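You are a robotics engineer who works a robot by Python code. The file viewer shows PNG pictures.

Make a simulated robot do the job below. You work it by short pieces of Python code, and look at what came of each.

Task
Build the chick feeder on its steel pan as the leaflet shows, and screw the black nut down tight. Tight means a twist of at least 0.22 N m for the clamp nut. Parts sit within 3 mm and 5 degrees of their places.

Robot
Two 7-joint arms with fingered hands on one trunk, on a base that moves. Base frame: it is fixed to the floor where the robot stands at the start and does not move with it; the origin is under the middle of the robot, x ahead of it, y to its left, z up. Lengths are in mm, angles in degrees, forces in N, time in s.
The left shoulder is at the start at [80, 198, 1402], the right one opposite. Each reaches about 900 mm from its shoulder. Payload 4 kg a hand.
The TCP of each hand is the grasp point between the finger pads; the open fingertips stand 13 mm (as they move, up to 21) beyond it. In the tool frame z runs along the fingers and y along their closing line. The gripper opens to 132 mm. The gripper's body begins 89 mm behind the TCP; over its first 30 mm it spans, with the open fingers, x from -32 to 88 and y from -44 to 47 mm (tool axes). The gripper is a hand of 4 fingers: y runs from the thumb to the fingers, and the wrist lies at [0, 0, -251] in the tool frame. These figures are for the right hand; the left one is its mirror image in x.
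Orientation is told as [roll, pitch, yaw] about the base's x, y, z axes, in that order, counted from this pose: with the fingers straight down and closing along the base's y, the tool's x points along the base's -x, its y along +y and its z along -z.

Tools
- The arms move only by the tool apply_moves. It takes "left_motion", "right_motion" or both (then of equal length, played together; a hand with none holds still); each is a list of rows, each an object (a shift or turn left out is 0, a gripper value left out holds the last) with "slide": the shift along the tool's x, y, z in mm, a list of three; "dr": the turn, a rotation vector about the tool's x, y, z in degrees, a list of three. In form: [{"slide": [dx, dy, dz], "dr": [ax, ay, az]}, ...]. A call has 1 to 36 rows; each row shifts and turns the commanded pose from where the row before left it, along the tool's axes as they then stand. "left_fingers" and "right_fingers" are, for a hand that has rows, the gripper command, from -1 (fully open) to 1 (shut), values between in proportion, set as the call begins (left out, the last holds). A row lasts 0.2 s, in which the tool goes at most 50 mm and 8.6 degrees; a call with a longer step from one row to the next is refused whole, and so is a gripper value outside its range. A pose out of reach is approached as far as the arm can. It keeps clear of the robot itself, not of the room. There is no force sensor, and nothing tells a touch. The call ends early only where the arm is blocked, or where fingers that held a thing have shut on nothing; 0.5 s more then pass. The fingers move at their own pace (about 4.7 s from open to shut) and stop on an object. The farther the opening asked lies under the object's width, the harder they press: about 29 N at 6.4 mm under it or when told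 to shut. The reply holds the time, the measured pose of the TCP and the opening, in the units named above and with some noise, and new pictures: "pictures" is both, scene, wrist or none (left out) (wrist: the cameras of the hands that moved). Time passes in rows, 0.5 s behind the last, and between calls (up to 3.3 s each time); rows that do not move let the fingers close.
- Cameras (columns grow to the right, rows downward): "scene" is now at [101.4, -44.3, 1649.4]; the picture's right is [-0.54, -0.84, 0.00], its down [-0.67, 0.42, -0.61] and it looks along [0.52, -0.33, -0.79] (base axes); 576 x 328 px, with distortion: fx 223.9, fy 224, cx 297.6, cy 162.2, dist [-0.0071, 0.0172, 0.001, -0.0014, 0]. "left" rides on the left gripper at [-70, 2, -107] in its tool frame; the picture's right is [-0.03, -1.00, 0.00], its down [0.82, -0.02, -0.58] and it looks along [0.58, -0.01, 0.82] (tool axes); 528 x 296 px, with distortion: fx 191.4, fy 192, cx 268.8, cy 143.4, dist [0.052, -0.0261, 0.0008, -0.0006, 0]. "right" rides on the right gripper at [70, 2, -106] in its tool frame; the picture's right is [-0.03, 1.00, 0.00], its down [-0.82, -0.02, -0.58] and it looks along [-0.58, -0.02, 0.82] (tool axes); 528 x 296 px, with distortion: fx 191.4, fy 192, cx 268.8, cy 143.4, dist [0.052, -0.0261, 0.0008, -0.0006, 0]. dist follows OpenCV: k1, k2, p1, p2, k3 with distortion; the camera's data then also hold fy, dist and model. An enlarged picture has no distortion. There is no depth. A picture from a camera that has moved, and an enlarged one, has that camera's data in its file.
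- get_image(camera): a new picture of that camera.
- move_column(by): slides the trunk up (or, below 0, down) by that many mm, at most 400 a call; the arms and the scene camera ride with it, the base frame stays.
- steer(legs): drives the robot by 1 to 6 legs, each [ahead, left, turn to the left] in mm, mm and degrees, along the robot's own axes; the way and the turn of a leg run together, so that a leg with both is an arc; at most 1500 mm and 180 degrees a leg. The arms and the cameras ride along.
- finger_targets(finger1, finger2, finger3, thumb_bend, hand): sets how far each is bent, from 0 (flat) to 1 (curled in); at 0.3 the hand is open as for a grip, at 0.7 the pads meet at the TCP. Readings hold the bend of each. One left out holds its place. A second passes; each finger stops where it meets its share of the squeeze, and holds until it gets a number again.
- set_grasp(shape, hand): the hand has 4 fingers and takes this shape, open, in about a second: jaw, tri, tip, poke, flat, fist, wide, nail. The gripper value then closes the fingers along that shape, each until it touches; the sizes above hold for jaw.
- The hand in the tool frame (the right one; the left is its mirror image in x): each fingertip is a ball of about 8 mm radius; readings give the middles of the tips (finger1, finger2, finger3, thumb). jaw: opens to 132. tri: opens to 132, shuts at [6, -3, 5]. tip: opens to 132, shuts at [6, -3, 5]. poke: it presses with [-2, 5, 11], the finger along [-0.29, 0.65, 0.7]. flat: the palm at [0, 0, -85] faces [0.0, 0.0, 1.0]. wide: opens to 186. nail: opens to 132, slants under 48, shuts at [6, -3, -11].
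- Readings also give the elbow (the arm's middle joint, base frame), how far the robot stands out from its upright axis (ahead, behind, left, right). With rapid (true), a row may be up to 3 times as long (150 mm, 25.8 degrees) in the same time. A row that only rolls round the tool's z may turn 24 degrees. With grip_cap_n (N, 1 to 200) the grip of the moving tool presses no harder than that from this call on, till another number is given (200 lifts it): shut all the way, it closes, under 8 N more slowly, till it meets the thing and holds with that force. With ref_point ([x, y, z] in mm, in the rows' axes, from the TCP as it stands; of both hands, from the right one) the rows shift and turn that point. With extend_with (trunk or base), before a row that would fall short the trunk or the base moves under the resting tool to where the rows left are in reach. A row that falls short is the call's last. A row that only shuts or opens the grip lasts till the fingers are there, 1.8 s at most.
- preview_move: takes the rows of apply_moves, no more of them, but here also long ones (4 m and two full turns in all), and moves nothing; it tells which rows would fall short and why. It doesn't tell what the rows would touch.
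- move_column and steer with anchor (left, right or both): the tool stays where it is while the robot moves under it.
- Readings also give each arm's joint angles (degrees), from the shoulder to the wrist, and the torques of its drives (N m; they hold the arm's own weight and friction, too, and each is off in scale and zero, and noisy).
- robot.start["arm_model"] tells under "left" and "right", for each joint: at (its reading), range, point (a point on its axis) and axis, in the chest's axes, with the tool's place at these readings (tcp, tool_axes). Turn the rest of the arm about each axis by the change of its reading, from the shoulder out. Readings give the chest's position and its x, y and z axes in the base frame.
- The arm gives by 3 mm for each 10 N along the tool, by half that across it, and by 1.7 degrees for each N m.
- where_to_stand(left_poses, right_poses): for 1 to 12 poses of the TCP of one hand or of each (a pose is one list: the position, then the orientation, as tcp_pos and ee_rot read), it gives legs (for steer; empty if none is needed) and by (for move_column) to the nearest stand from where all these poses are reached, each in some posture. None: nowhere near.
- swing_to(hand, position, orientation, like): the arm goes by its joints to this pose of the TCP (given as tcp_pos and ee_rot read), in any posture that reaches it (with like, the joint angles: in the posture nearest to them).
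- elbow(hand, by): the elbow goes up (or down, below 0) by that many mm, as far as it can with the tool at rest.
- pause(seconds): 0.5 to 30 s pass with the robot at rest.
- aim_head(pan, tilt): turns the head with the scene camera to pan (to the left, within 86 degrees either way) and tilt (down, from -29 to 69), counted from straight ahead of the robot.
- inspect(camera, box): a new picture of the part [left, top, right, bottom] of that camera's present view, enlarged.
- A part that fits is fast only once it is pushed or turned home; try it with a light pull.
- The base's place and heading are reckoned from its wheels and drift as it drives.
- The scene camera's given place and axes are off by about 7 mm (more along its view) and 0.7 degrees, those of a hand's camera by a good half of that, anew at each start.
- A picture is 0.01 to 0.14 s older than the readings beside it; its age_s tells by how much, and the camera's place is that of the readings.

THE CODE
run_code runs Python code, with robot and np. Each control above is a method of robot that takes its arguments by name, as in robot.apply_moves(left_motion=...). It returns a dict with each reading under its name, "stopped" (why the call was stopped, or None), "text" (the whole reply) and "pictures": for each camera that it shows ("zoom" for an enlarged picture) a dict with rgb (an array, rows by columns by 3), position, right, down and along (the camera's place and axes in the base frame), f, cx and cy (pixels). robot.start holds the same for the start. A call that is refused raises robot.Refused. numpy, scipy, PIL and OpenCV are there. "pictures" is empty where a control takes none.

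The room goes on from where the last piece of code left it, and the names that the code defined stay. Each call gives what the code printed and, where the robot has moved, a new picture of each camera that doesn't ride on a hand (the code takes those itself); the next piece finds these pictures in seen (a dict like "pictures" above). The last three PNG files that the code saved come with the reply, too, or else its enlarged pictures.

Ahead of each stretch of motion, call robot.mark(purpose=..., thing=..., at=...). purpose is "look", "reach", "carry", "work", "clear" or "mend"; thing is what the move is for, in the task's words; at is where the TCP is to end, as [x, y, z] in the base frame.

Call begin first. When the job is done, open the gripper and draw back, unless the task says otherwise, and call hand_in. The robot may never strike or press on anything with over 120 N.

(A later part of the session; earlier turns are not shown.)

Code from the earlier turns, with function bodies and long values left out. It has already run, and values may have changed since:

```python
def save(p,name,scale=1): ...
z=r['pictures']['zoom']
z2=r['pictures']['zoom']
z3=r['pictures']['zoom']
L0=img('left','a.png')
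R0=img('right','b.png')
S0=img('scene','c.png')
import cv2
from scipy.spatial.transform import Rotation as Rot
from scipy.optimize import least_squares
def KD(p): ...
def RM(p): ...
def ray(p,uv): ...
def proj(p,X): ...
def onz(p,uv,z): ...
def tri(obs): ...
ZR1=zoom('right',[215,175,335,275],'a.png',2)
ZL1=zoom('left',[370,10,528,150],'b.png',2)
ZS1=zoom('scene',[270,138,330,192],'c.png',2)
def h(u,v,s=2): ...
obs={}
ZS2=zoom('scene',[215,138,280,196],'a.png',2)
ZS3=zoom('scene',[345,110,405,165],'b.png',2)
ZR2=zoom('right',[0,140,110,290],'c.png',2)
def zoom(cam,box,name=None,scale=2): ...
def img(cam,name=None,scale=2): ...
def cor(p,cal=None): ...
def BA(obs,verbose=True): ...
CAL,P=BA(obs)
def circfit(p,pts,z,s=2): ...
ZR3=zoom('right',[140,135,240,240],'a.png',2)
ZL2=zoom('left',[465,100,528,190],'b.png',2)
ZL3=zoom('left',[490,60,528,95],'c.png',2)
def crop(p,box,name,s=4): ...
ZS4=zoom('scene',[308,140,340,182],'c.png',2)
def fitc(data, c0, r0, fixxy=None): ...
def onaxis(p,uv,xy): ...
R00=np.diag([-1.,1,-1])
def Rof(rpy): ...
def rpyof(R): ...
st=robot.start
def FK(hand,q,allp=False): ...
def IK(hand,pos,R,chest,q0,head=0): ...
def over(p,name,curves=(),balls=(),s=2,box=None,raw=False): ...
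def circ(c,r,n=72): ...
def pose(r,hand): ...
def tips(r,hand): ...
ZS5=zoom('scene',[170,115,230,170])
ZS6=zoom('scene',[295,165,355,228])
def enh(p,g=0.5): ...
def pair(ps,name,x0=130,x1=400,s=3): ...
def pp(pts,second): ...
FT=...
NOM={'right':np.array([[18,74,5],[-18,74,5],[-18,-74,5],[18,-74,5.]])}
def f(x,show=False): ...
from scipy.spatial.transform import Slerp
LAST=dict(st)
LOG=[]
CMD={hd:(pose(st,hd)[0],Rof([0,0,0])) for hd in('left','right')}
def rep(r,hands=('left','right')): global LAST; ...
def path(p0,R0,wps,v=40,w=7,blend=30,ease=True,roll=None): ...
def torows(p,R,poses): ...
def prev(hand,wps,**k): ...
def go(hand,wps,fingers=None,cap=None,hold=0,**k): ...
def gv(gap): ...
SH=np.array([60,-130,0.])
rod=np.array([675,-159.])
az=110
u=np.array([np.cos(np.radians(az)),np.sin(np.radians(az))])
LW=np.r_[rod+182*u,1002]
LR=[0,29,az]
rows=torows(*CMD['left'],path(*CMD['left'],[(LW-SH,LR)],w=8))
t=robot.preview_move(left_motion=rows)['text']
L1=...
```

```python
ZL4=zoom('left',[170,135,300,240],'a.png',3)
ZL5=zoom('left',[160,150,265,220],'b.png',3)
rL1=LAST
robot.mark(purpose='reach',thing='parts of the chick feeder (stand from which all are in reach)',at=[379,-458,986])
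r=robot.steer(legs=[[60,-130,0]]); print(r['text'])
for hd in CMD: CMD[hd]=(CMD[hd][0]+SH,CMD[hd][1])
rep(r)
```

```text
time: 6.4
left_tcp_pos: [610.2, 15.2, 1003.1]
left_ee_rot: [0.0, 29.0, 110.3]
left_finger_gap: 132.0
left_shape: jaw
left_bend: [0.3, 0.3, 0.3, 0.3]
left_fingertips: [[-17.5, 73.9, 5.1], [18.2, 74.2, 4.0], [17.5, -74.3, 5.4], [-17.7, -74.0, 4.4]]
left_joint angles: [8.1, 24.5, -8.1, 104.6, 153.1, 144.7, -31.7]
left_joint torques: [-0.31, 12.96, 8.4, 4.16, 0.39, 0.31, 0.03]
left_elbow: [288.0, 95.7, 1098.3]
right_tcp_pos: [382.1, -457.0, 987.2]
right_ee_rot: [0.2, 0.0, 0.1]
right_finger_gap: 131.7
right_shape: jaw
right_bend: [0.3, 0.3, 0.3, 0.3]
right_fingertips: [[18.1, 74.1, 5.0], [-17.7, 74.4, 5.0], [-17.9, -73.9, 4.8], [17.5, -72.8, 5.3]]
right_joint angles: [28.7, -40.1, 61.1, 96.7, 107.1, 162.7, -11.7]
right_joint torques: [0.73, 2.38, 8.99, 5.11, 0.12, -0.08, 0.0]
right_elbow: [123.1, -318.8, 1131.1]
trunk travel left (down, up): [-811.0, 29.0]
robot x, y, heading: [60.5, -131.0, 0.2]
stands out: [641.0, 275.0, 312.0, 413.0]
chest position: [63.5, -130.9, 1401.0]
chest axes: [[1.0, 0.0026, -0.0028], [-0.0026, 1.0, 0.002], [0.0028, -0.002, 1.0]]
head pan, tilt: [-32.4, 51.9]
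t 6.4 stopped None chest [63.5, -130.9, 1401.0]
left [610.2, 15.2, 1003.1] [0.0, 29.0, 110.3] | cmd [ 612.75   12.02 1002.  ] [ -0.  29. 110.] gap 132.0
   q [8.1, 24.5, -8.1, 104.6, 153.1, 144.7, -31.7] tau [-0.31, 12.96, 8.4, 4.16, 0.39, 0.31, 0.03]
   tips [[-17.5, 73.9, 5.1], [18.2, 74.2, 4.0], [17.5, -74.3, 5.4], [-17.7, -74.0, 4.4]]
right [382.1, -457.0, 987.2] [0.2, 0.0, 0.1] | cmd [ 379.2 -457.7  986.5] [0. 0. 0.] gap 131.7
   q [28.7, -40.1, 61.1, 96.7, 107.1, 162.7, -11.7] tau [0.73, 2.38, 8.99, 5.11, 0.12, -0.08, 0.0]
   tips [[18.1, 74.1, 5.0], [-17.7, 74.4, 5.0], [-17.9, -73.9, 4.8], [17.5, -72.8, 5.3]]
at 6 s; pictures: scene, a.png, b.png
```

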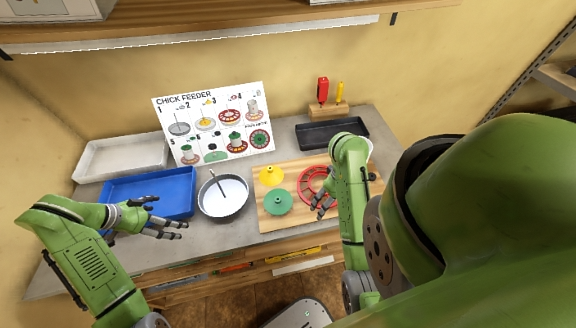

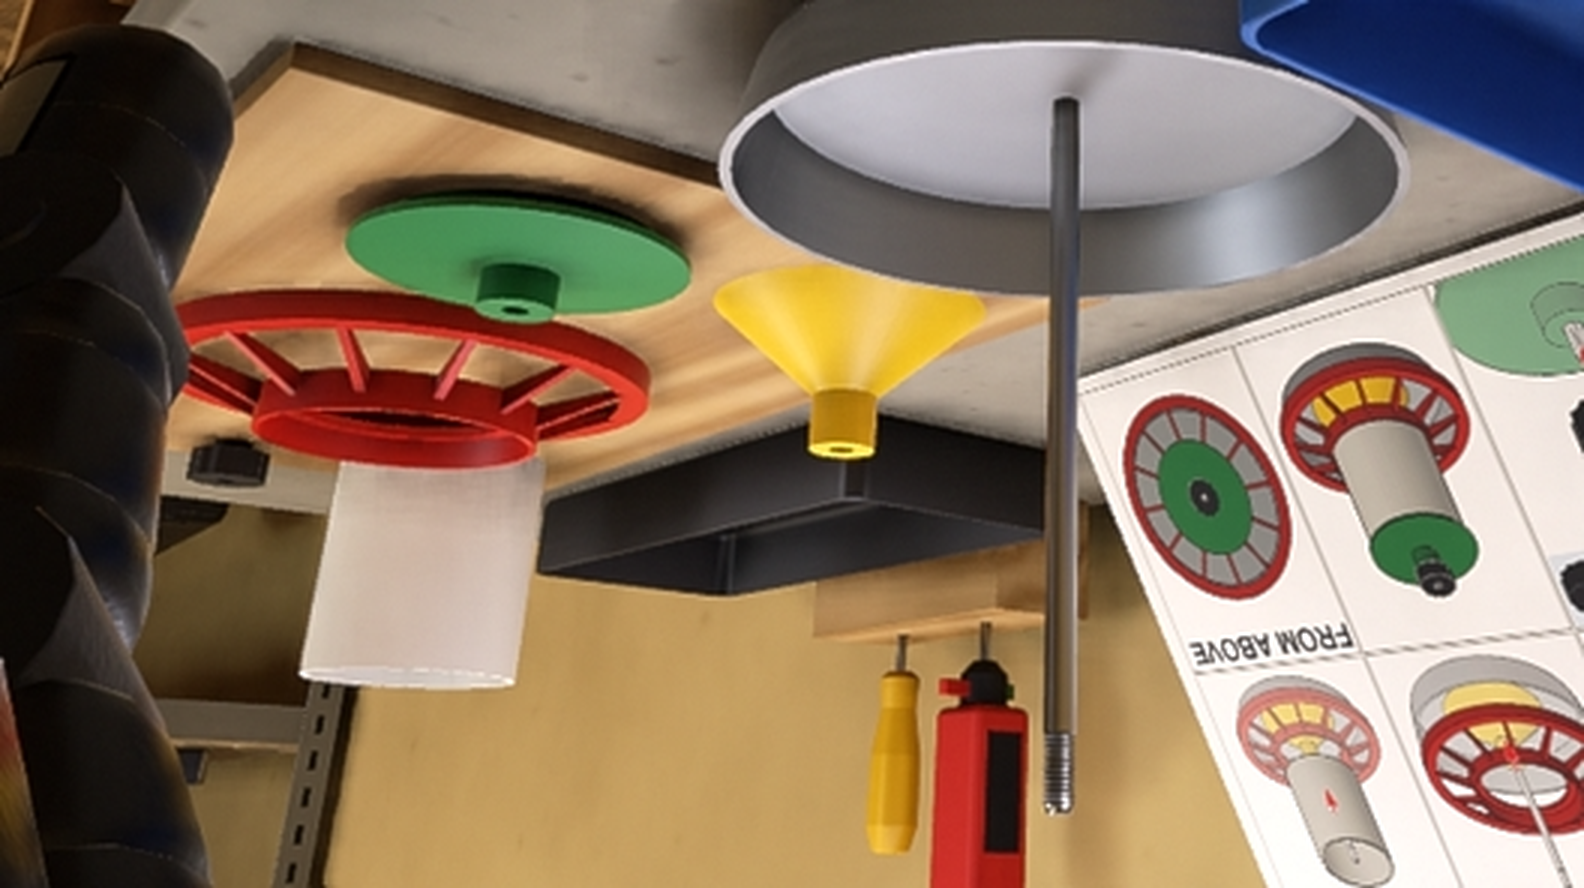

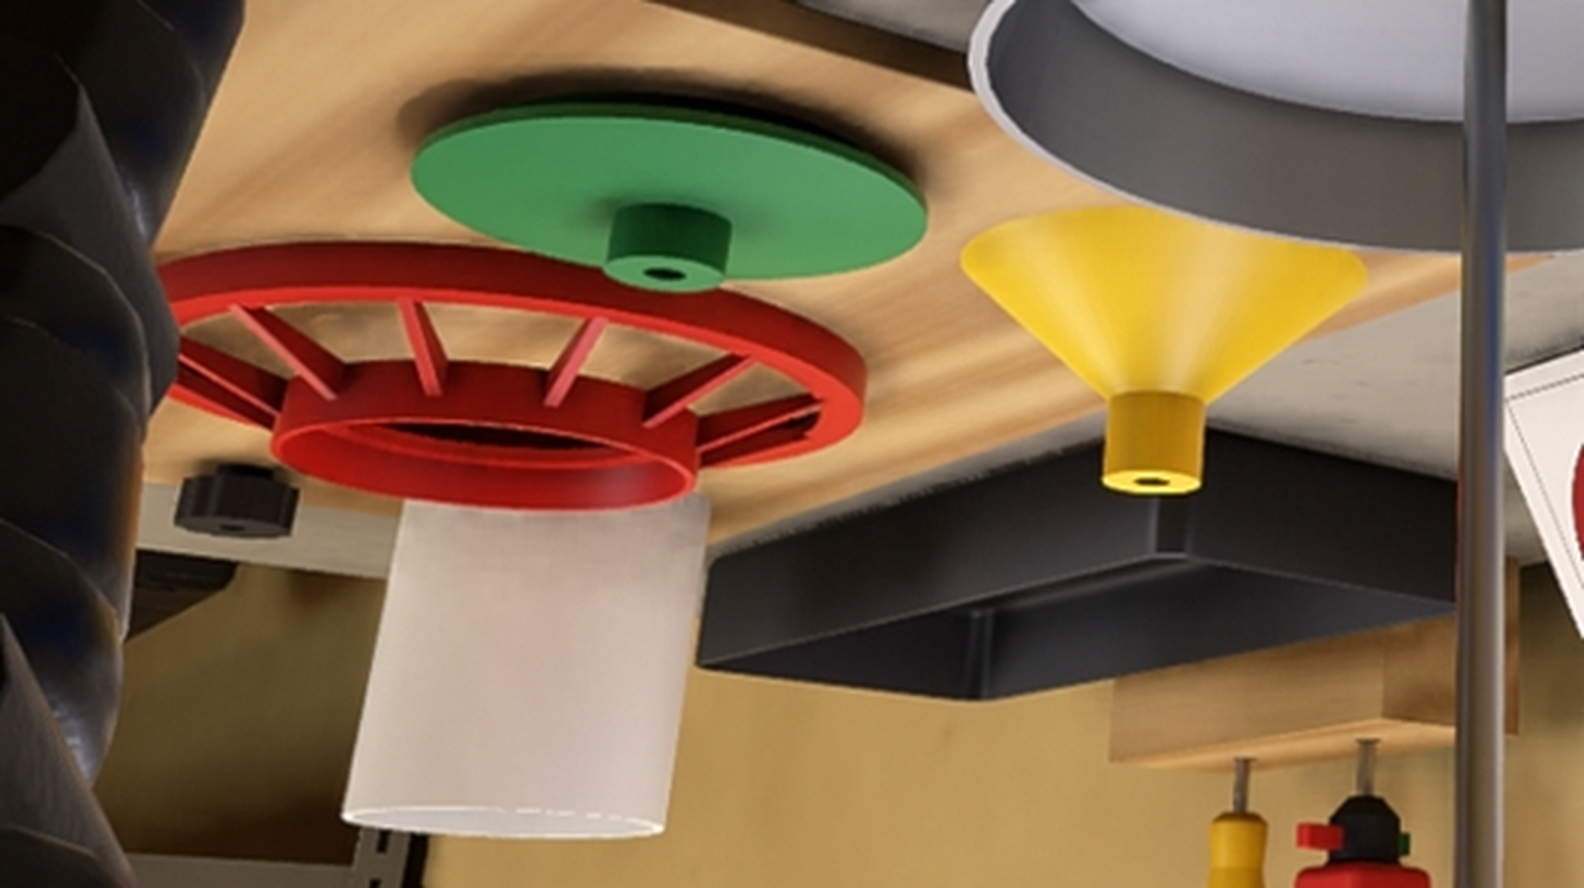

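```python
def zat(cam,X,half,name=None,scale=2):
    p=img(cam); uv=proj(cor(p),X); H,W=p['rgb'].shape[:2]
    hw=half*W/H
    cx=np.clip(uv[0],hw,W-hw); cy=np.clip(uv[1],half,H-half)
    return zoom(cam,[cx-hw,cy-half,cx+hw,cy+half],name,scale)
R2=img('right','a.png')
ZS7=zoom('scene',[195,158,305,224],'b.png',3)
ZL6=zoom('left',[150,100,350,250],'c.png',3)
print(R2['position'],ZS7['position'],ZL6['position'],L1['position'])
print(R2['right'].tolist(),R0['right'].tolist())
```

```text
[ 312.6 -455.9 1092.7] [ 161.3 -173.7 1649.3] [ 570.5  121.  1062.2] [ 511.1  250.3 1061.9]
[0.0229, 0.9997, 0.0035] [0.0277, 0.9996, 0.0011]
at 6 s; pictures: a.png, b.png, c.png
```

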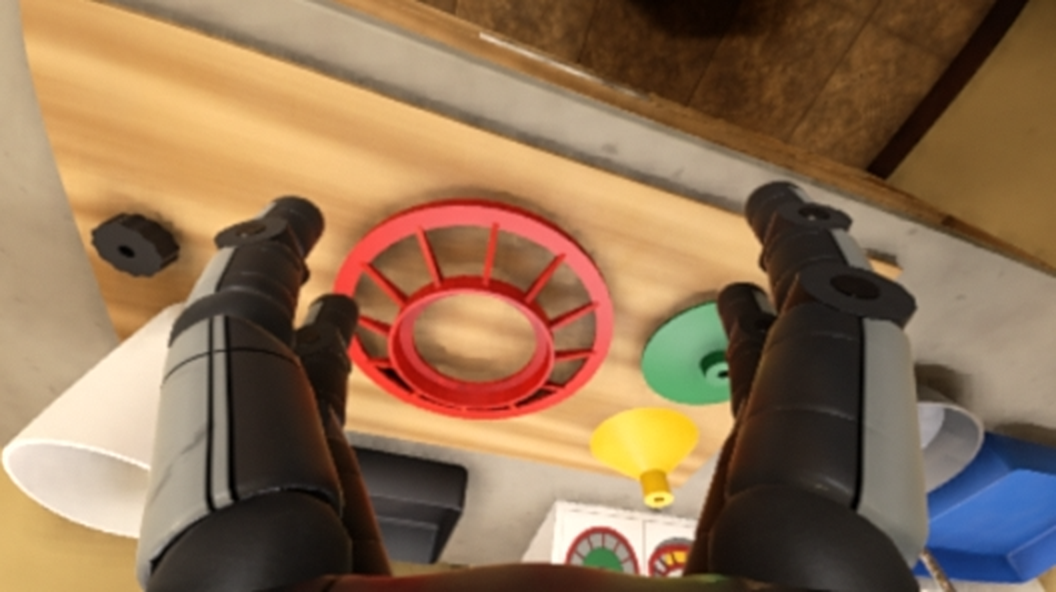

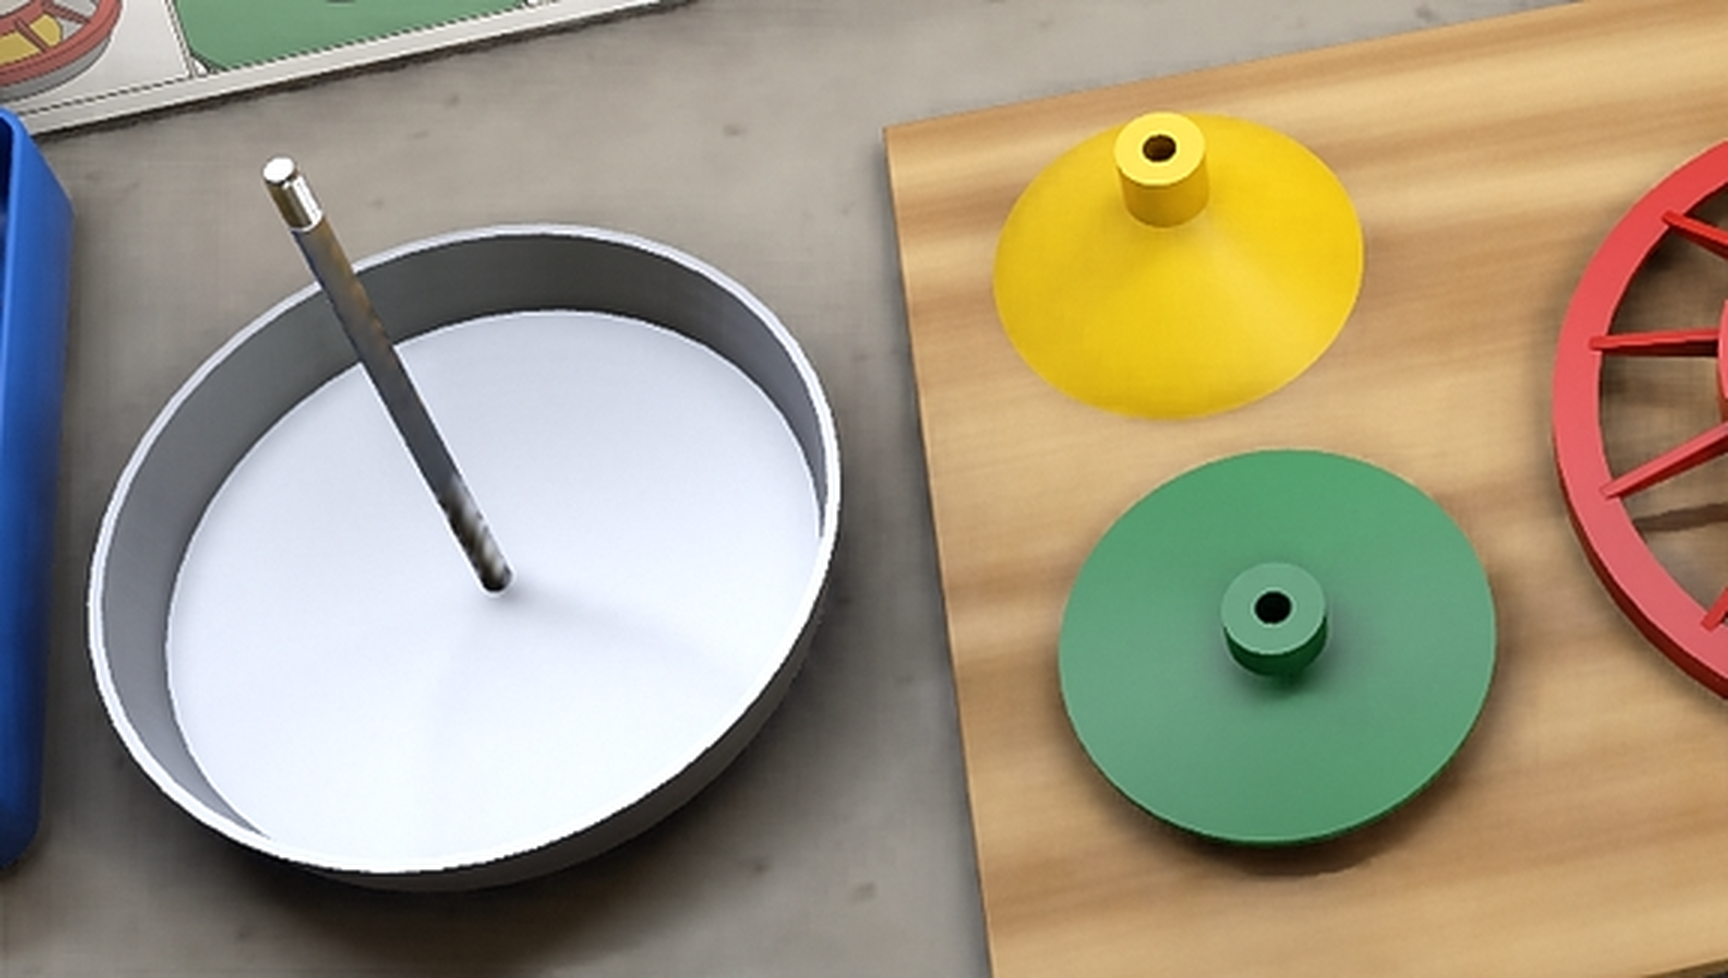

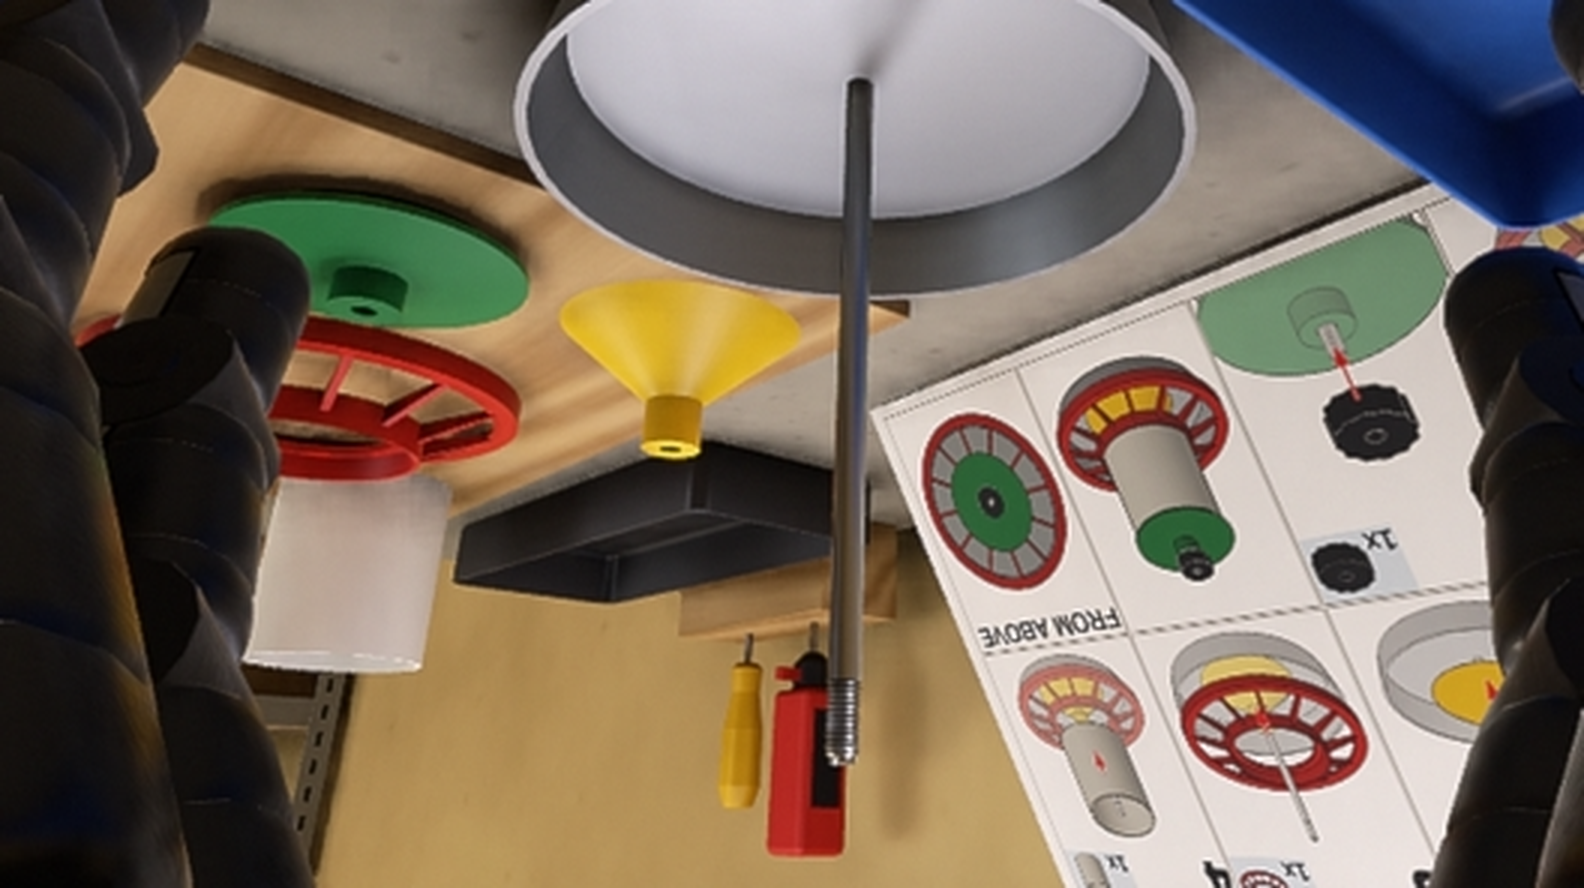

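```python
ZR4=zoom('right',[160,95,315,215],'a.png',3)
ZR5=zoom('right',[285,150,385,260],'b.png',3)
ZR6=zoom('right',[30,95,110,150],'c.png',2); save(enh(ZR6),'c.png',2)
```

```text
at 6 s; pictures: a.png, b.png, c.png
```

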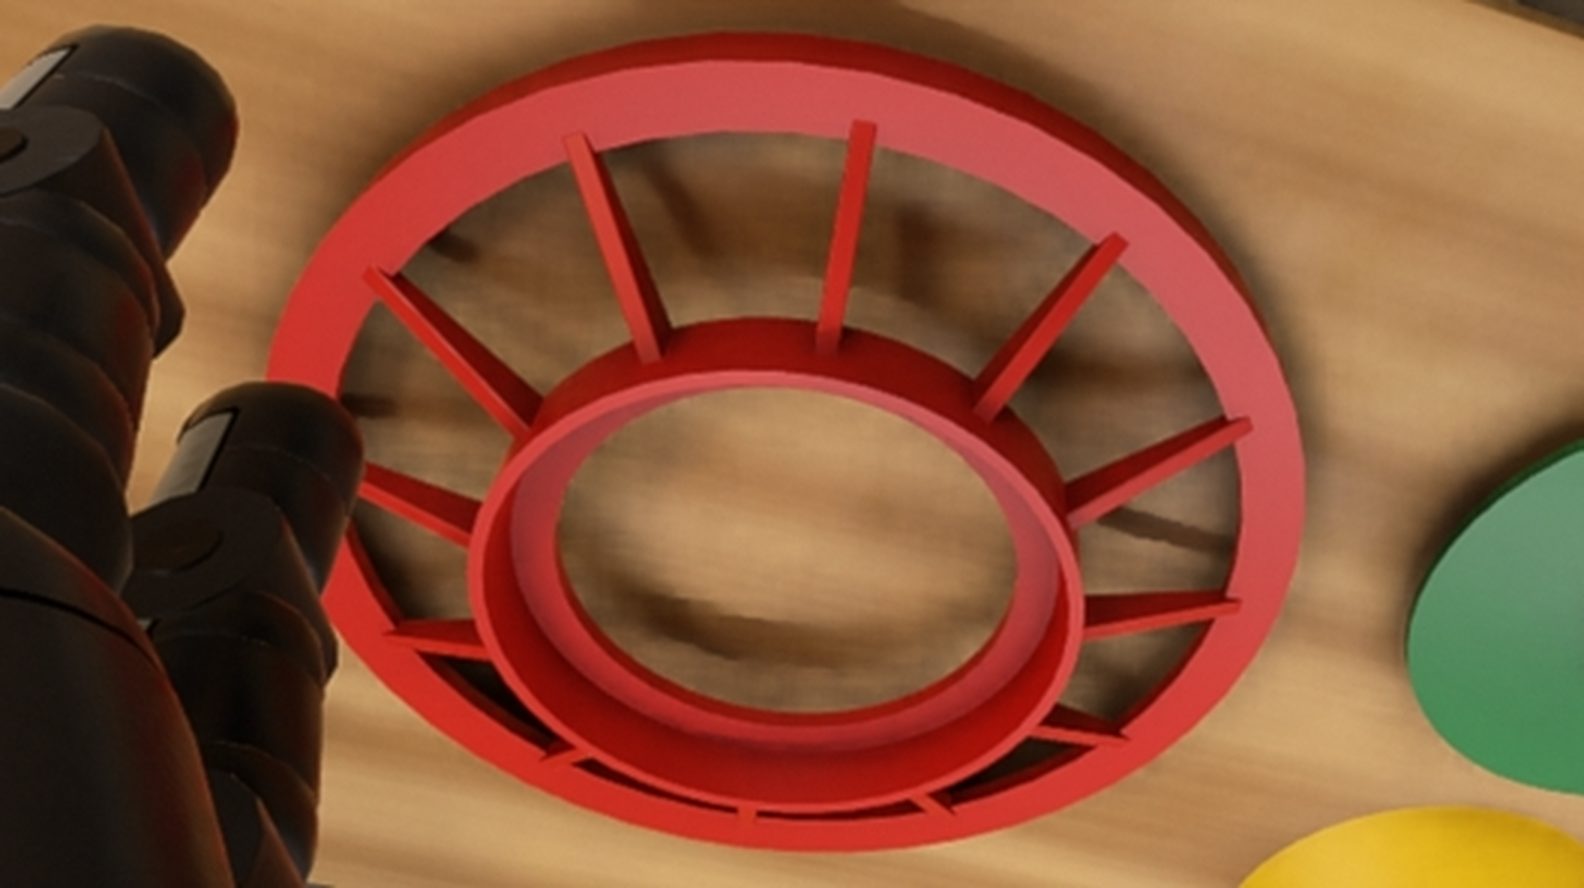

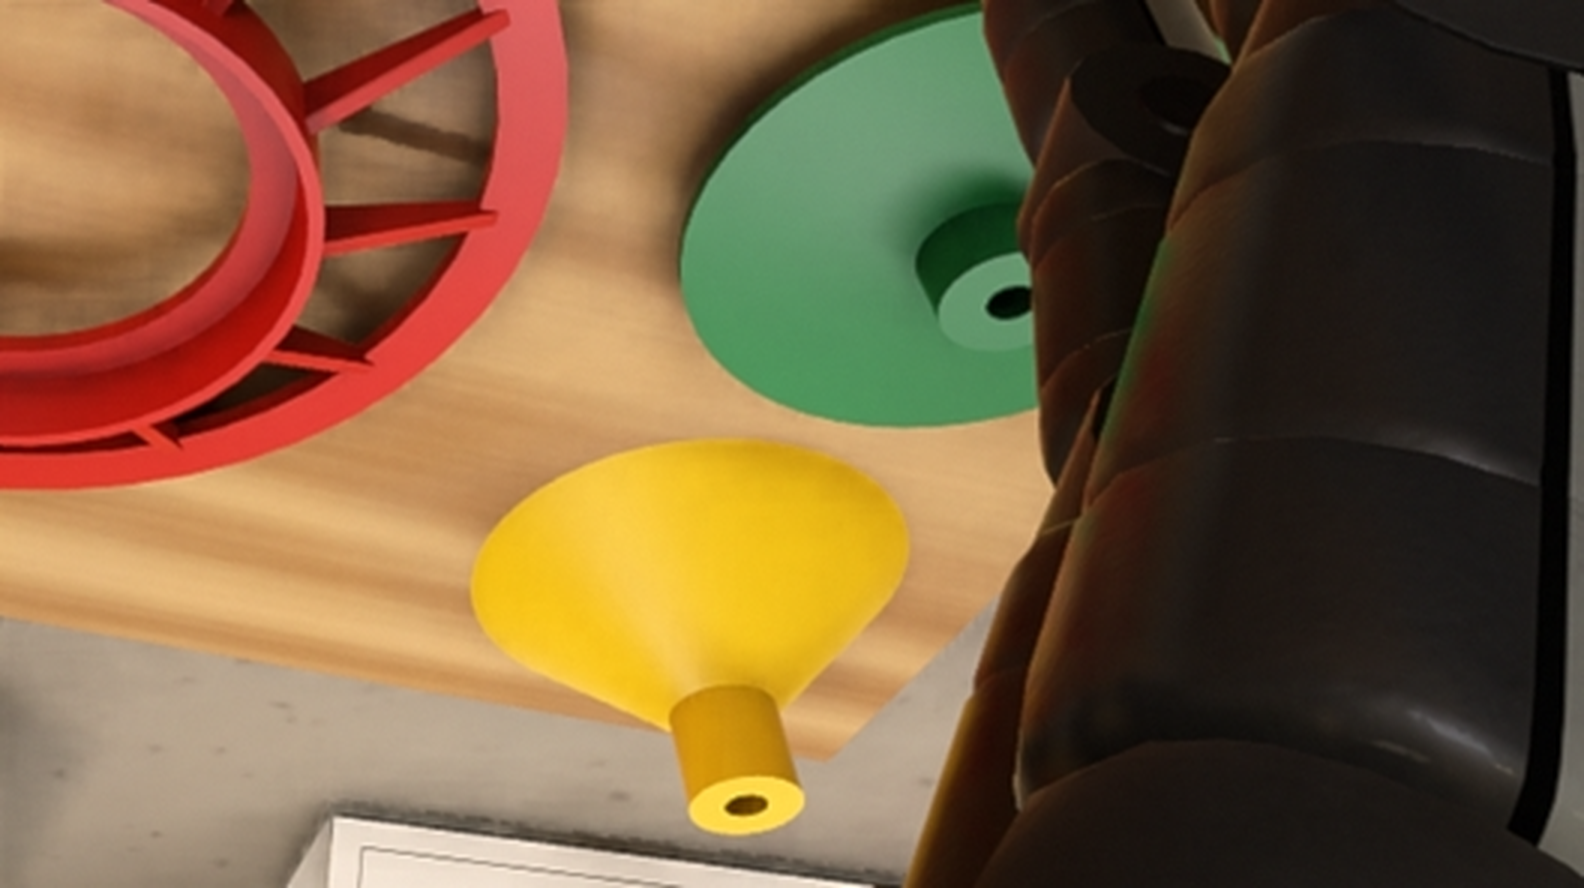

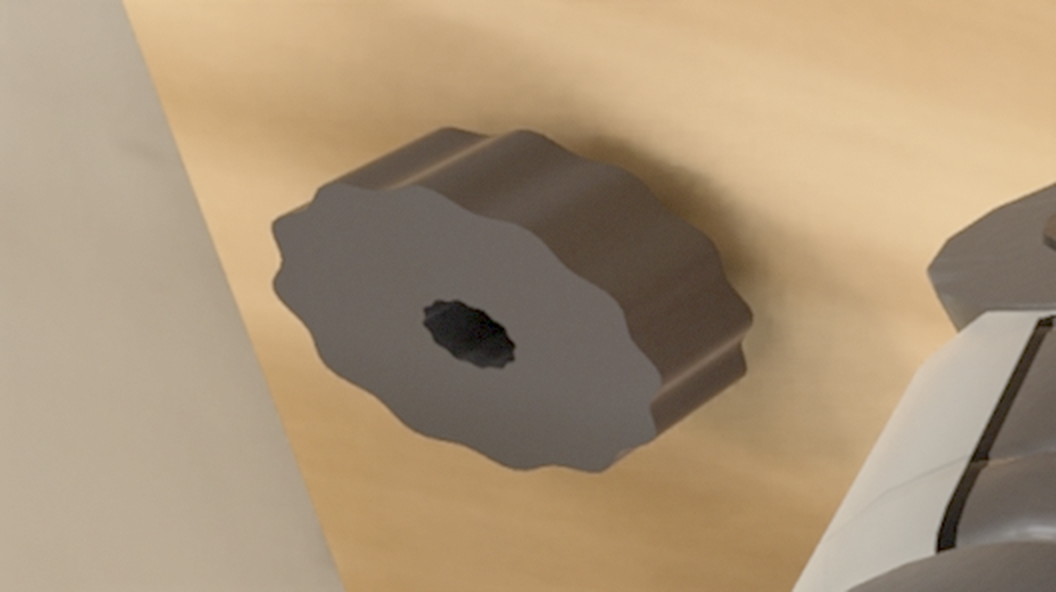

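```python
h3=lambda u,v:h(u,v,3)
for p in (L0,ZL1,R0,ZR1,ZR2,S0,z,z2,z3,ZS1,ZS2,ZS3,ZR3,ZL2,ZL3,ZS4,ZS5,ZS6,ZL4,ZL5,L1): p['old']=True
obs['cone']+=[(ZL5,h3(1151,481)),(ZS7,h3(1159,148)),(ZL6,h3(671,448)),(ZR5,h3(746,804))]
obs['lid']+=[(ZL5,h3(664,273)),(ZS7,h3(1273,607)),(ZL6,h3(365,310)),(ZR5,h3(1009,302))]
obs['rodtip']=[(ZL3,h(902,394)),(ZS2,h(485,51)),(ZL4,h3(1057,813)),(ZS7,h3(279,168)),(ZL6,h3(841,764))]
obs['rodbase']+=[(ZL4,h3(1066,102)),(ZS7,h3(497,579)),(ZL6,h3(860,84))]
obs['bc']+=[(ZS7,h3(885,128)),(ZR5,h3(829,759)),(ZL6,h3(909,316))]
obs['bc2']=[(R0,h(692,337)),(ZS6,h(138,390)),(ZL4,h3(294,66))]
obs['nut']+=[(ZL5,h3(234,528)),(ZR6,h(469,334))]
obs['s17']=[(ZS4,h(519,167)),(ZL2,h(1003,22)),(ZS7,h3(1665,215)),(ZR4,h3(1127,740))]
obs['s47']=[(ZS4,h(456,282)),(ZL2,h(764,106)),(ZS7,h3(1591,343)),(ZR4,h3(1241,606)),(ZR3,h(699,387))]
obs['s77']=[(ZS4,h(475,416)),(ZL2,h(561,240)),(ZS7,h3(1604,491)),(ZR4,h3(1250,424)),(ZR3,h(667,282))]
obs['s107']=[(ZS4,h(582,536)),(ZL2,h(450,373)),(ZR4,h3(1121,238)),(ZR3,h(542,173))]
SHOT={}; DRIFT=np.zeros(3)
def key(p): return (p['cam'],)+tuple(np.round(p['position'],1))+tuple(np.round(p['along'],4))
def campose(p,cal,shot,drift):
    c=cal[p['cam']]; s=shot.get(key(p),np.zeros(6))
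    if '_M' not in p: p['_M']=RM(p)
    M=p['_M']; o=p['position']+M@(c[:3]+s[:3]); M=M@Rot.from_rotvec(np.radians(c[3:]+s[3:])).as_matrix()
    if p.get('old'):
        Rz=Rot.from_euler('z',drift[2],degrees=True).as_matrix(); o=Rz@o+[drift[0],drift[1],0]; M=Rz@M
    return o,M
def cor(p,cal=None):
    o,M=campose(p,cal or CAL,SHOT,DRIFT); q={k:v for k,v in p.items() if k!='_M'}; q['position']=o; q['right'],q['down'],q['along']=M.T; return q
def cray(p,uv):
    K,D=KD(p); n=cv2.undistortPoints(np.array(uv,float).reshape(-1,1,2),K,D).reshape(-1,2); d=np.c_[n,np.ones(len(n))]; return d/np.linalg.norm(d,axis=1)[:,None]
MOUNT={'left':(np.array([-70,2,-107.]),R00.T@RM(L0)),'right':(np.array([70,2,-106.]),R00.T@RM(R0))}
def BA(obs,sn=(.5,.1)):
    global CAL,SHOT,DRIFT,P,FV
    names=list(obs); cams=['left','right','scene']; shots={}
    for n in names:
        for p,uv in obs[n]: shots.setdefault(key(p),p)
    ks=list(shots); ns=len(ks); o0=24+6*ns
    x0=np.r_[np.concatenate([CAL[c] for c in cams]),DRIFT,0,0,0,np.zeros(6*ns),np.concatenate([tri([(cor(p),uv) for p,uv in obs[n]])[0] for n in names])]
    I=np.array([i for i,n in enumerate(names) for _ in obs[n]]); J=np.array([ks.index(key(p)) for n in names for p,_ in obs[n]])
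    Dc=np.array([cray(p,uv)[0] for n in names for p,uv in obs[n]]); F=np.array([p['f'] for n in names for p,uv in obs[n]])
    base=np.array([0.6 if n[0]=='s' or n[:2]=='bc' or n=='rodbase' else 0.15 for n in names for _ in obs[n]])
    FD=[cray(p,pts) for p,_,_,pts in FT]
    def un(x): return {c:x[6*i:6*i+6] for i,c in enumerate(cams)},{k:x[24+6*i:30+6*i] for i,k in enumerate(ks)},x[18:21],x[o0:].reshape(-1,3)
    def f(x):
        cal,sh,dr,X=un(x); res=[]
        for c in cams: res.append(cal[c]/((1 if c=='scene' else .55)*np.array([6,6,13,.5,.5,.5])))
        res+=[dr/[3,3,.3],x[21:24]/[1.5,2,1],(x[24:o0].reshape(-1,6)/np.repeat(sn,3)).ravel()]
        cp=[campose(shots[k],cal,sh,dr) for k in ks]; O=np.array([c[0] for c in cp])[J]; M=np.array([c[1] for c in cp])[J]
        V=X[I]-O; e=np.cross(np.einsum('nij,nj->ni',M,Dc),V)/np.hypot(base,np.linalg.norm(V,axis=1)*np.hypot(.0003,.4/F))[:,None]
        res.append((X[names.index('rodtip'),:2]-X[names.index('rodbase'),:2])/.5); res.append([(X[names.index('bc'),2]-X[names.index('bc2'),2])/.5])
        for (p,hd,i,_),d in zip(FT,FD):
            t=NOM[hd][i]+[0,np.sign(NOM[hd][i][1])*x[21],x[22]]; o,Mm=MOUNT[hd]; c=cal[hd]
            res.append((np.linalg.norm(np.cross(d@(Mm@Rot.from_rotvec(np.radians(c[3:])).as_matrix()).T,t-o-Mm@c[:3]),axis=1)-8-x[23])/1.2)
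        return np.concatenate(res+[e.ravel()])
    s=least_squares(f,x0,loss='soft_l1',f_scale=2); CAL,SHOT,DRIFT,X=un(s.x); P=dict(zip(names,X)); FV=s.x[21:24]
    sd=np.sqrt(np.diag(np.linalg.inv(s.jac.T@s.jac)))
    print('cost',round(s.cost,1),'drift',DRIFT,'fv',FV)
    for i,c in enumerate(cams): print(c,CAL[c],sd[6*i:6*i+6])
    for k in ks: print('  ',k[0],np.array(k[1:4]),SHOT[k])
    e=np.linalg.norm(s.fun[-3*len(I):].reshape(-1,3),axis=1)
    for i,n in enumerate(names): print(n,P[n],sd[o0+3*i:o0+3*i+3],e[I==i].round(1))
BA(obs)
```

```text
cost 956.1 drift [-0.15 -0.55  0.07] fv [-0.47 -1.19  0.1 ]
left [ 2.38  2.66  9.62 -0.08 -0.05  0.28] [0.53 1.06 1.59 0.12 0.12 0.11]
right [ 0.95  0.95  1.16  0.06  0.06 -0.04] [0.65 1.12 1.77 0.15 0.17 0.13]
scene [ 4.16  4.47 -0.61 -0.7  -0.19  0.19] [2.95 2.94 2.86 0.19 0.2  0.14]
   right [ 251.1 -326.6 1093.3] [ 0.59  0.29  0.27  0.04 -0.   -0.06]
   left [ 712.    10.9 1176.5] [ 0.34  0.2  -0.35 -0.01 -0.03  0.23]
   scene [ 101.4  -44.3 1649.4] [ 0.06 -0.09 -0.13  0.02  0.01 -0.06]
   left [ 511.1  250.3 1061.9] [-0.46 -0.14  0.06 -0.01 -0.   -0.09]
   scene [ 161.3 -173.7 1649.3] [-0.03  0.12  0.13 -0.04 -0.02  0.07]
   left [ 570.5  121.  1062.2] [ 0.05 -0.19  0.04  0.02  0.02 -0.04]
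   right [ 312.6 -455.9 1092.7] [-0.08 -0.01 -0.02 -0.06  0.06  0.04]
cone [ 656.2  -357.03  924.22] [0.88 0.99 1.8 ] [0.9 2.3 0.6 0.8 1.4 0.3 2.1]
lid [ 533.91 -321.08  896.17] [0.81 0.86 1.75] [1.9 4.1 0.2 0.8 1.8 0.7 3.1]
rodtip [ 667.94 -158.47 1050.31] [0.73 1.   1.75] [0.1 0.9 0.7 0.9 0.3]
rodbase [ 667.7  -158.15  864.51] [0.81 1.02 1.72] [0.7 0.4 1.3 0.5 1.3 0.8]
bc [ 743.12 -307.01  869.48] [1.18 1.16 1.8 ] [1.3 0.5 0.6 1.3 0.4]
bc2 [ 463.22 -208.63  868.96] [1.03 1.1  1.76] [1.8 0.7 0.9]
nut [ 422.79 -693.65  893.32] [1.31 2.13 2.36] [1.1 1.8 1.8 1.5]
s17 [ 586.75 -472.94  883.04] [1.16 1.46 2.08] [ 2.5  0.7  2.8 60.2]
s47 [ 562.37 -430.54  882.21] [1.2  1.85 2.25] [ 6.7  3.5  6.2 50.6 37.2]
s77 [ 520.68 -414.79  878.73] [1.22 0.99 2.05] [ 5.3  1.   5.2 49.1 42. ]
s107 [ 458.42 -439.13  860.69] [1.36 1.15 2.17] [44.1  3.8 11.9 17.7]
at 6 s; pictures: none, as the robot has not moved
```

```python
obs['s17']=[(ZS4,h(519,167)),(ZL2,h(1003,22)),(ZS7,h3(1665,215))]
obs['s47']=[(ZS4,h(456,282)),(ZL2,h(764,106)),(ZS7,h3(1591,343)),(ZR4,h3(1127,740))]
obs['s77']=[(ZS4,h(475,416)),(ZL2,h(561,240)),(ZS7,h3(1604,491)),(ZR4,h3(1241,606)),(ZR3,h(699,387))]
obs['s107']=[(ZS4,h(582,536)),(ZL2,h(450,373)),(ZR4,h3(1250,424)),(ZR3,h(667,282))]
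BA(obs)
def fitc(data,c0,r0,fixxy=None,fixz=None):
    def f(x):
        c=np.array([*(fixxy if fixxy is not None else x[:2]),x[2] if fixz is None else fixz]); res=[]
        for p,pts,s in data:
            X=np.atleast_2d(onz(cor(p),[h(*q,s) for q in pts],c[2]))
            res+=list(np.linalg.norm(X[:,:2]-c[:2],axis=1)-x[3])
        return np.r_[res,1e-3*(x-np.r_[c0,r0])]
    s=least_squares(f,np.r_[c0,r0]); return s.x,round(float(np.std(s.fun)),2)
o=fitc([(ZR4,[(760,59),(1000,113),(1200,265),(1305,480),(1220,690),(830,852),(500,753),(310,270),(500,110)],3),(ZL2,[(850,43),(650,145),(480,282),(397,440),(470,539),(620,549),(760,520)],2),(ZS4,[(640,75),(500,150),(430,265),(440,400),(520,517),(615,591)],2)],[505,-500,880],100);print('outer top',o)
RC=o[0][:2]
print('hub top',fitc([(ZR4,[(760,370),(950,420),(1084,600),(1000,765),(800,811),(560,736),(469,570),(560,425)],3),(ZL2,[(1000,184),(850,240),(700,355),(645,450),(720,502),(900,472),(1030,412)],2),(ZS4,[(620,187),(585,280),(610,343),(650,392)],2)],[*RC,895],55))
print('hub top in',fitc([(ZR4,[(760,384),(1066,600),(800,803),(483,575)],3)],[*RC,895],55,fixxy=RC))
print('hub bottom',fitc([(ZR4,[(750,316),(900,341),(600,360),(1040,455)],3),(ZL2,[(900,166),(760,228),(650,305),(591,405)],2)],[*RC,880],55,fixxy=RC))
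print('outer bottom',fitc([(ZR4,[(750,31),(950,62),(550,65),(1150,185)],3),(ZL2,[(820,2),(600,130),(450,265),(366,415)],2)],[*RC,868],100,fixxy=RC))
print('seat inner',fitc([(ZR4,[(555,530),(1018,550),(800,727),(640,678),(950,668)],3)],[*RC,885],45,fixxy=RC))
print('pan rim',fitc([(ZS7,[(88,600),(170,400),(540,224),(750,313),(841,470),(700,758),(400,872),(180,792)],3),(ZL6,[(514,110),(1196,118),(700,272),(1050,262),(560,15)],3),(ZL1,[(200,433),(640,0),(60,385),(0,283),(530,253)],2)],[668,-158,892],95))
print('cone base',fitc([(ZS7,[(993,275),(1363,255),(1175,419),(1060,385),(1300,373),(1290,138),(1060,160)],3),(ZR5,[(471,590),(720,438),(908,540),(560,483),(850,469)],3)],[656,-357,869],52))
print('lid disc',fitc([(ZS7,[(1059,655),(1290,449),(1496,630),(1265,840)],3),(ZR1,[(336,175),(530,47),(724,172),(530,294)],2)],[534,-321,880],56))
print('tube top',fitc([(ZS3,[(402,158),(520,79),(689,190),(570,273),(450,232),(640,115)],2),(ZR2,[(131,432),(210,408),(503,511),(430,535),(300,517),(350,430)],2)],[525,-700,980],51))
for n,uv,c in (('neck base',(1157,400),P['cone']),('knob base',(672,222),P['lid']),('nut body base',(240,482),P['nut']),('nut boss',(243,467),P['nut'])): print(n,onaxis(ZL5,h3(*uv),c[:2]))
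print('rod dia',np.linalg.norm(onaxis(ZL6,h3(828,660),P['rodtip'][:2])-onaxis(ZL6,h3(863,660),P['rodtip'][:2])),onaxis(ZL6,h3(845,678),P['rodtip'][:2]))
```

```text
cost 13.4 drift [-0.63 -0.4   0.08] fv [ 0.02 -0.96  0.15]
left [ 1.79  2.79  9.09 -0.02  0.2   0.25] [0.51 1.04 1.56 0.11 0.11 0.1 ]
right [0.45 1.04 0.31 0.19 0.09 0.14] [0.63 1.1  1.72 0.15 0.16 0.12]
scene [ 1.11  7.02 -2.17 -0.44  0.02  0.18] [2.75 2.82 2.69 0.18 0.19 0.13]
   right [ 251.1 -326.6 1093.3] [ 0.11  0.08  0.12  0.02  0.02 -0.02]
   left [ 712.    10.9 1176.5] [ 0.1   0.02 -0.1  -0.03  0.07  0.04]
   scene [ 101.4  -44.3 1649.4] [ 0.   -0.04 -0.05  0.01  0.    0.01]
   left [ 511.1  250.3 1061.9] [-0.19  0.09 -0.1   0.01 -0.05  0.02]
   scene [ 161.3 -173.7 1649.3] [ 0.01  0.08  0.05 -0.02  0.    0.  ]
   left [ 570.5  121.  1062.2] [ 0.1  -0.13 -0.01  0.03  0.01 -0.03]
   right [ 312.6 -455.9 1092.7] [-0.1  -0.04  0.02 -0.   -0.    0.03]
cone [ 657.83 -358.36  923.26] [0.82 0.94 1.75] [0.3 0.1 0.2 0.5 0.5 0.2 0.2]
lid [ 534.84 -321.88  895.26] [0.76 0.82 1.71] [0.6 0.8 0.6 0.5 0.4 0.3 0.6]
rodtip [ 668.7  -158.66 1050.41] [0.72 0.95 1.72] [0.2 0.3 0.6 0.5 0.3]
rodbase [ 668.69 -158.6   863.94] [0.79 0.98 1.68] [0.4 0.2 0.5 0.4 0.4 0.4]
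bc [ 745.09 -308.27  868.38] [1.13 1.13 1.75] [1.  0.7 0.4 0.4 0.3]
bc2 [ 463.91 -208.71  868.01] [0.98 1.05 1.72] [1.9 0.3 0.6]
nut [ 423.27 -698.73  889.86] [1.24 1.97 2.26] [0.4 0.5 0.  0.2]
s17 [ 589.52 -477.29  881.94] [1.05 1.25 1.99] [0.1 0.1 0.2]
s47 [ 565.18 -437.22  881.48] [0.98 0.98 1.87] [0.5 0.5 0.2 0.7]
s77 [ 524.03 -414.71  881.59] [0.95 0.9  1.85] [0.1 0.1 0.8 0.8 0.8]
s107 [ 476.96 -415.64  881.75] [0.97 0.87 1.87] [0.8 0.3 0.1 0.6]
outer top (array([ 502.04, -503.09,  881.22,   99.39]), 1.04)
hub top (array([ 503.37, -503.68,  903.15,   56.51]), 0.88)
hub top in (array([ 502.04, -503.09,  904.3 ,   52.99]), 0.23)
hub bottom (array([ 502.04, -503.09,  886.26,   54.17]), 0.42)
outer bottom (array([ 502.04, -503.09,  869.12,   99.01]), 1.52)
seat inner (array([ 502.04, -503.09,  891.78,   43.33]), 1.18)
pan rim (array([ 668.1 , -158.49,  891.25,   94.72]), 1.31)
cone base (array([ 656.62, -358.42,  870.45,   51.48]), 0.52)
lid disc (array([ 534.38, -321.76,  879.6 ,   55.91]), 0.1)
tube top (array([ 525.42, -699.  ,  980.04,   51.16]), 0.22)
neck base [ 658.02 -358.32  902.99]
knob base [ 534.62 -321.89  883.3 ]
nut body base [ 421.91 -698.6   874.43]
nut boss [ 421.78 -698.58  869.3 ]
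rod dia 8.286970717832837 [ 668.99 -158.56 1031.9 ]
at 6 s; pictures: none, as the robot has not moved
```

```python
RC_=Rof([0,-26,22]); cone=P['cone'].copy()
pre=np.array([*cone[:2],913])-RC_[:,2]*55
wp=[(pre,RC_)]
t=robot.preview_move(right_motion=torows(*CMD['right'],[(pre,RC_),(np.array([655,-360,921.]),RC_),(np.array([655,-360,1115.]),RC_),(np.array([665,-160,1115.]),RC_),(np.array([665,-160,915.]),RC_)]))['text'];print(t)
for e in ([0,-26,22],[0,-26,30],[0,-26,40]):
    q=np.array(LAST['right_joint angles'])
    for p in ([655,-360,921.],[665,-160,1115.],[665,-160,915.]):
        q,er=IK('right',p,Rof(e),np.array([63,-131,1401.]),q); print(e,p,q,round(er,1))
over(ZR4,'a.png',[circ([*RC,881.2],100),circ([*RC,903],56),circ([*RC,869],100)],s=3)
over(ZS7,'b.png',[circ([668.7,-158.6,891.5],95),circ([657.8,-358.4,869],52)],s=3)
```

```text
every row is in reach
right fingertips at the last pose, as now bent (base frame): [[624.0, -93.0, 904.0], [654.0, -81.0, 920.0], [710.0, -218.0, 920.0], [680.0, -230.0, 904.0]]
[0, -26, 22] [655, -360, 921.0] [ 10.13  -1.19  32.28  72.65 163.7   98.08  28.6 ] 0.0
[0, -26, 22] [665, -160, 1115.0] [-16.61   5.85  53.24  69.26 136.43 128.54  39.66] 0.0
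[0, -26, 22] [665, -160, 915.0] [-16.65   2.6   32.93  65.31 156.16  89.43  58.23] 0.0
[0, -26, 30] [655, -360, 921.0] [ 11.78   9.55  12.93  83.89 164.   104.84  17.19] 0.0
[0, -26, 30] [665, -160, 1115.0] [-14.65  15.32  34.55  83.01 134.86 137.6   26.13] 0.0
[0, -26, 30] [665, -160, 915.0] [-14.69  10.42  16.58  76.64 158.62  94.07  46.62] 0.0
[0, -26, 40] [655, -360, 921.0] [ 13.22  24.08 -11.29  94.25 164.   111.05   3.99] 1.8
[0, -26, 40] [665, -160, 1115.0] [-12.37  30.43   6.42  99.55 132.76 147.84   9.78] 0.0
[0, -26, 40] [665, -160, 915.0] [-12.4   22.59  -6.1   88.54 161.8   98.43  33.07] 0.0
at 6 s; pictures: scene, a.png, b.png
```

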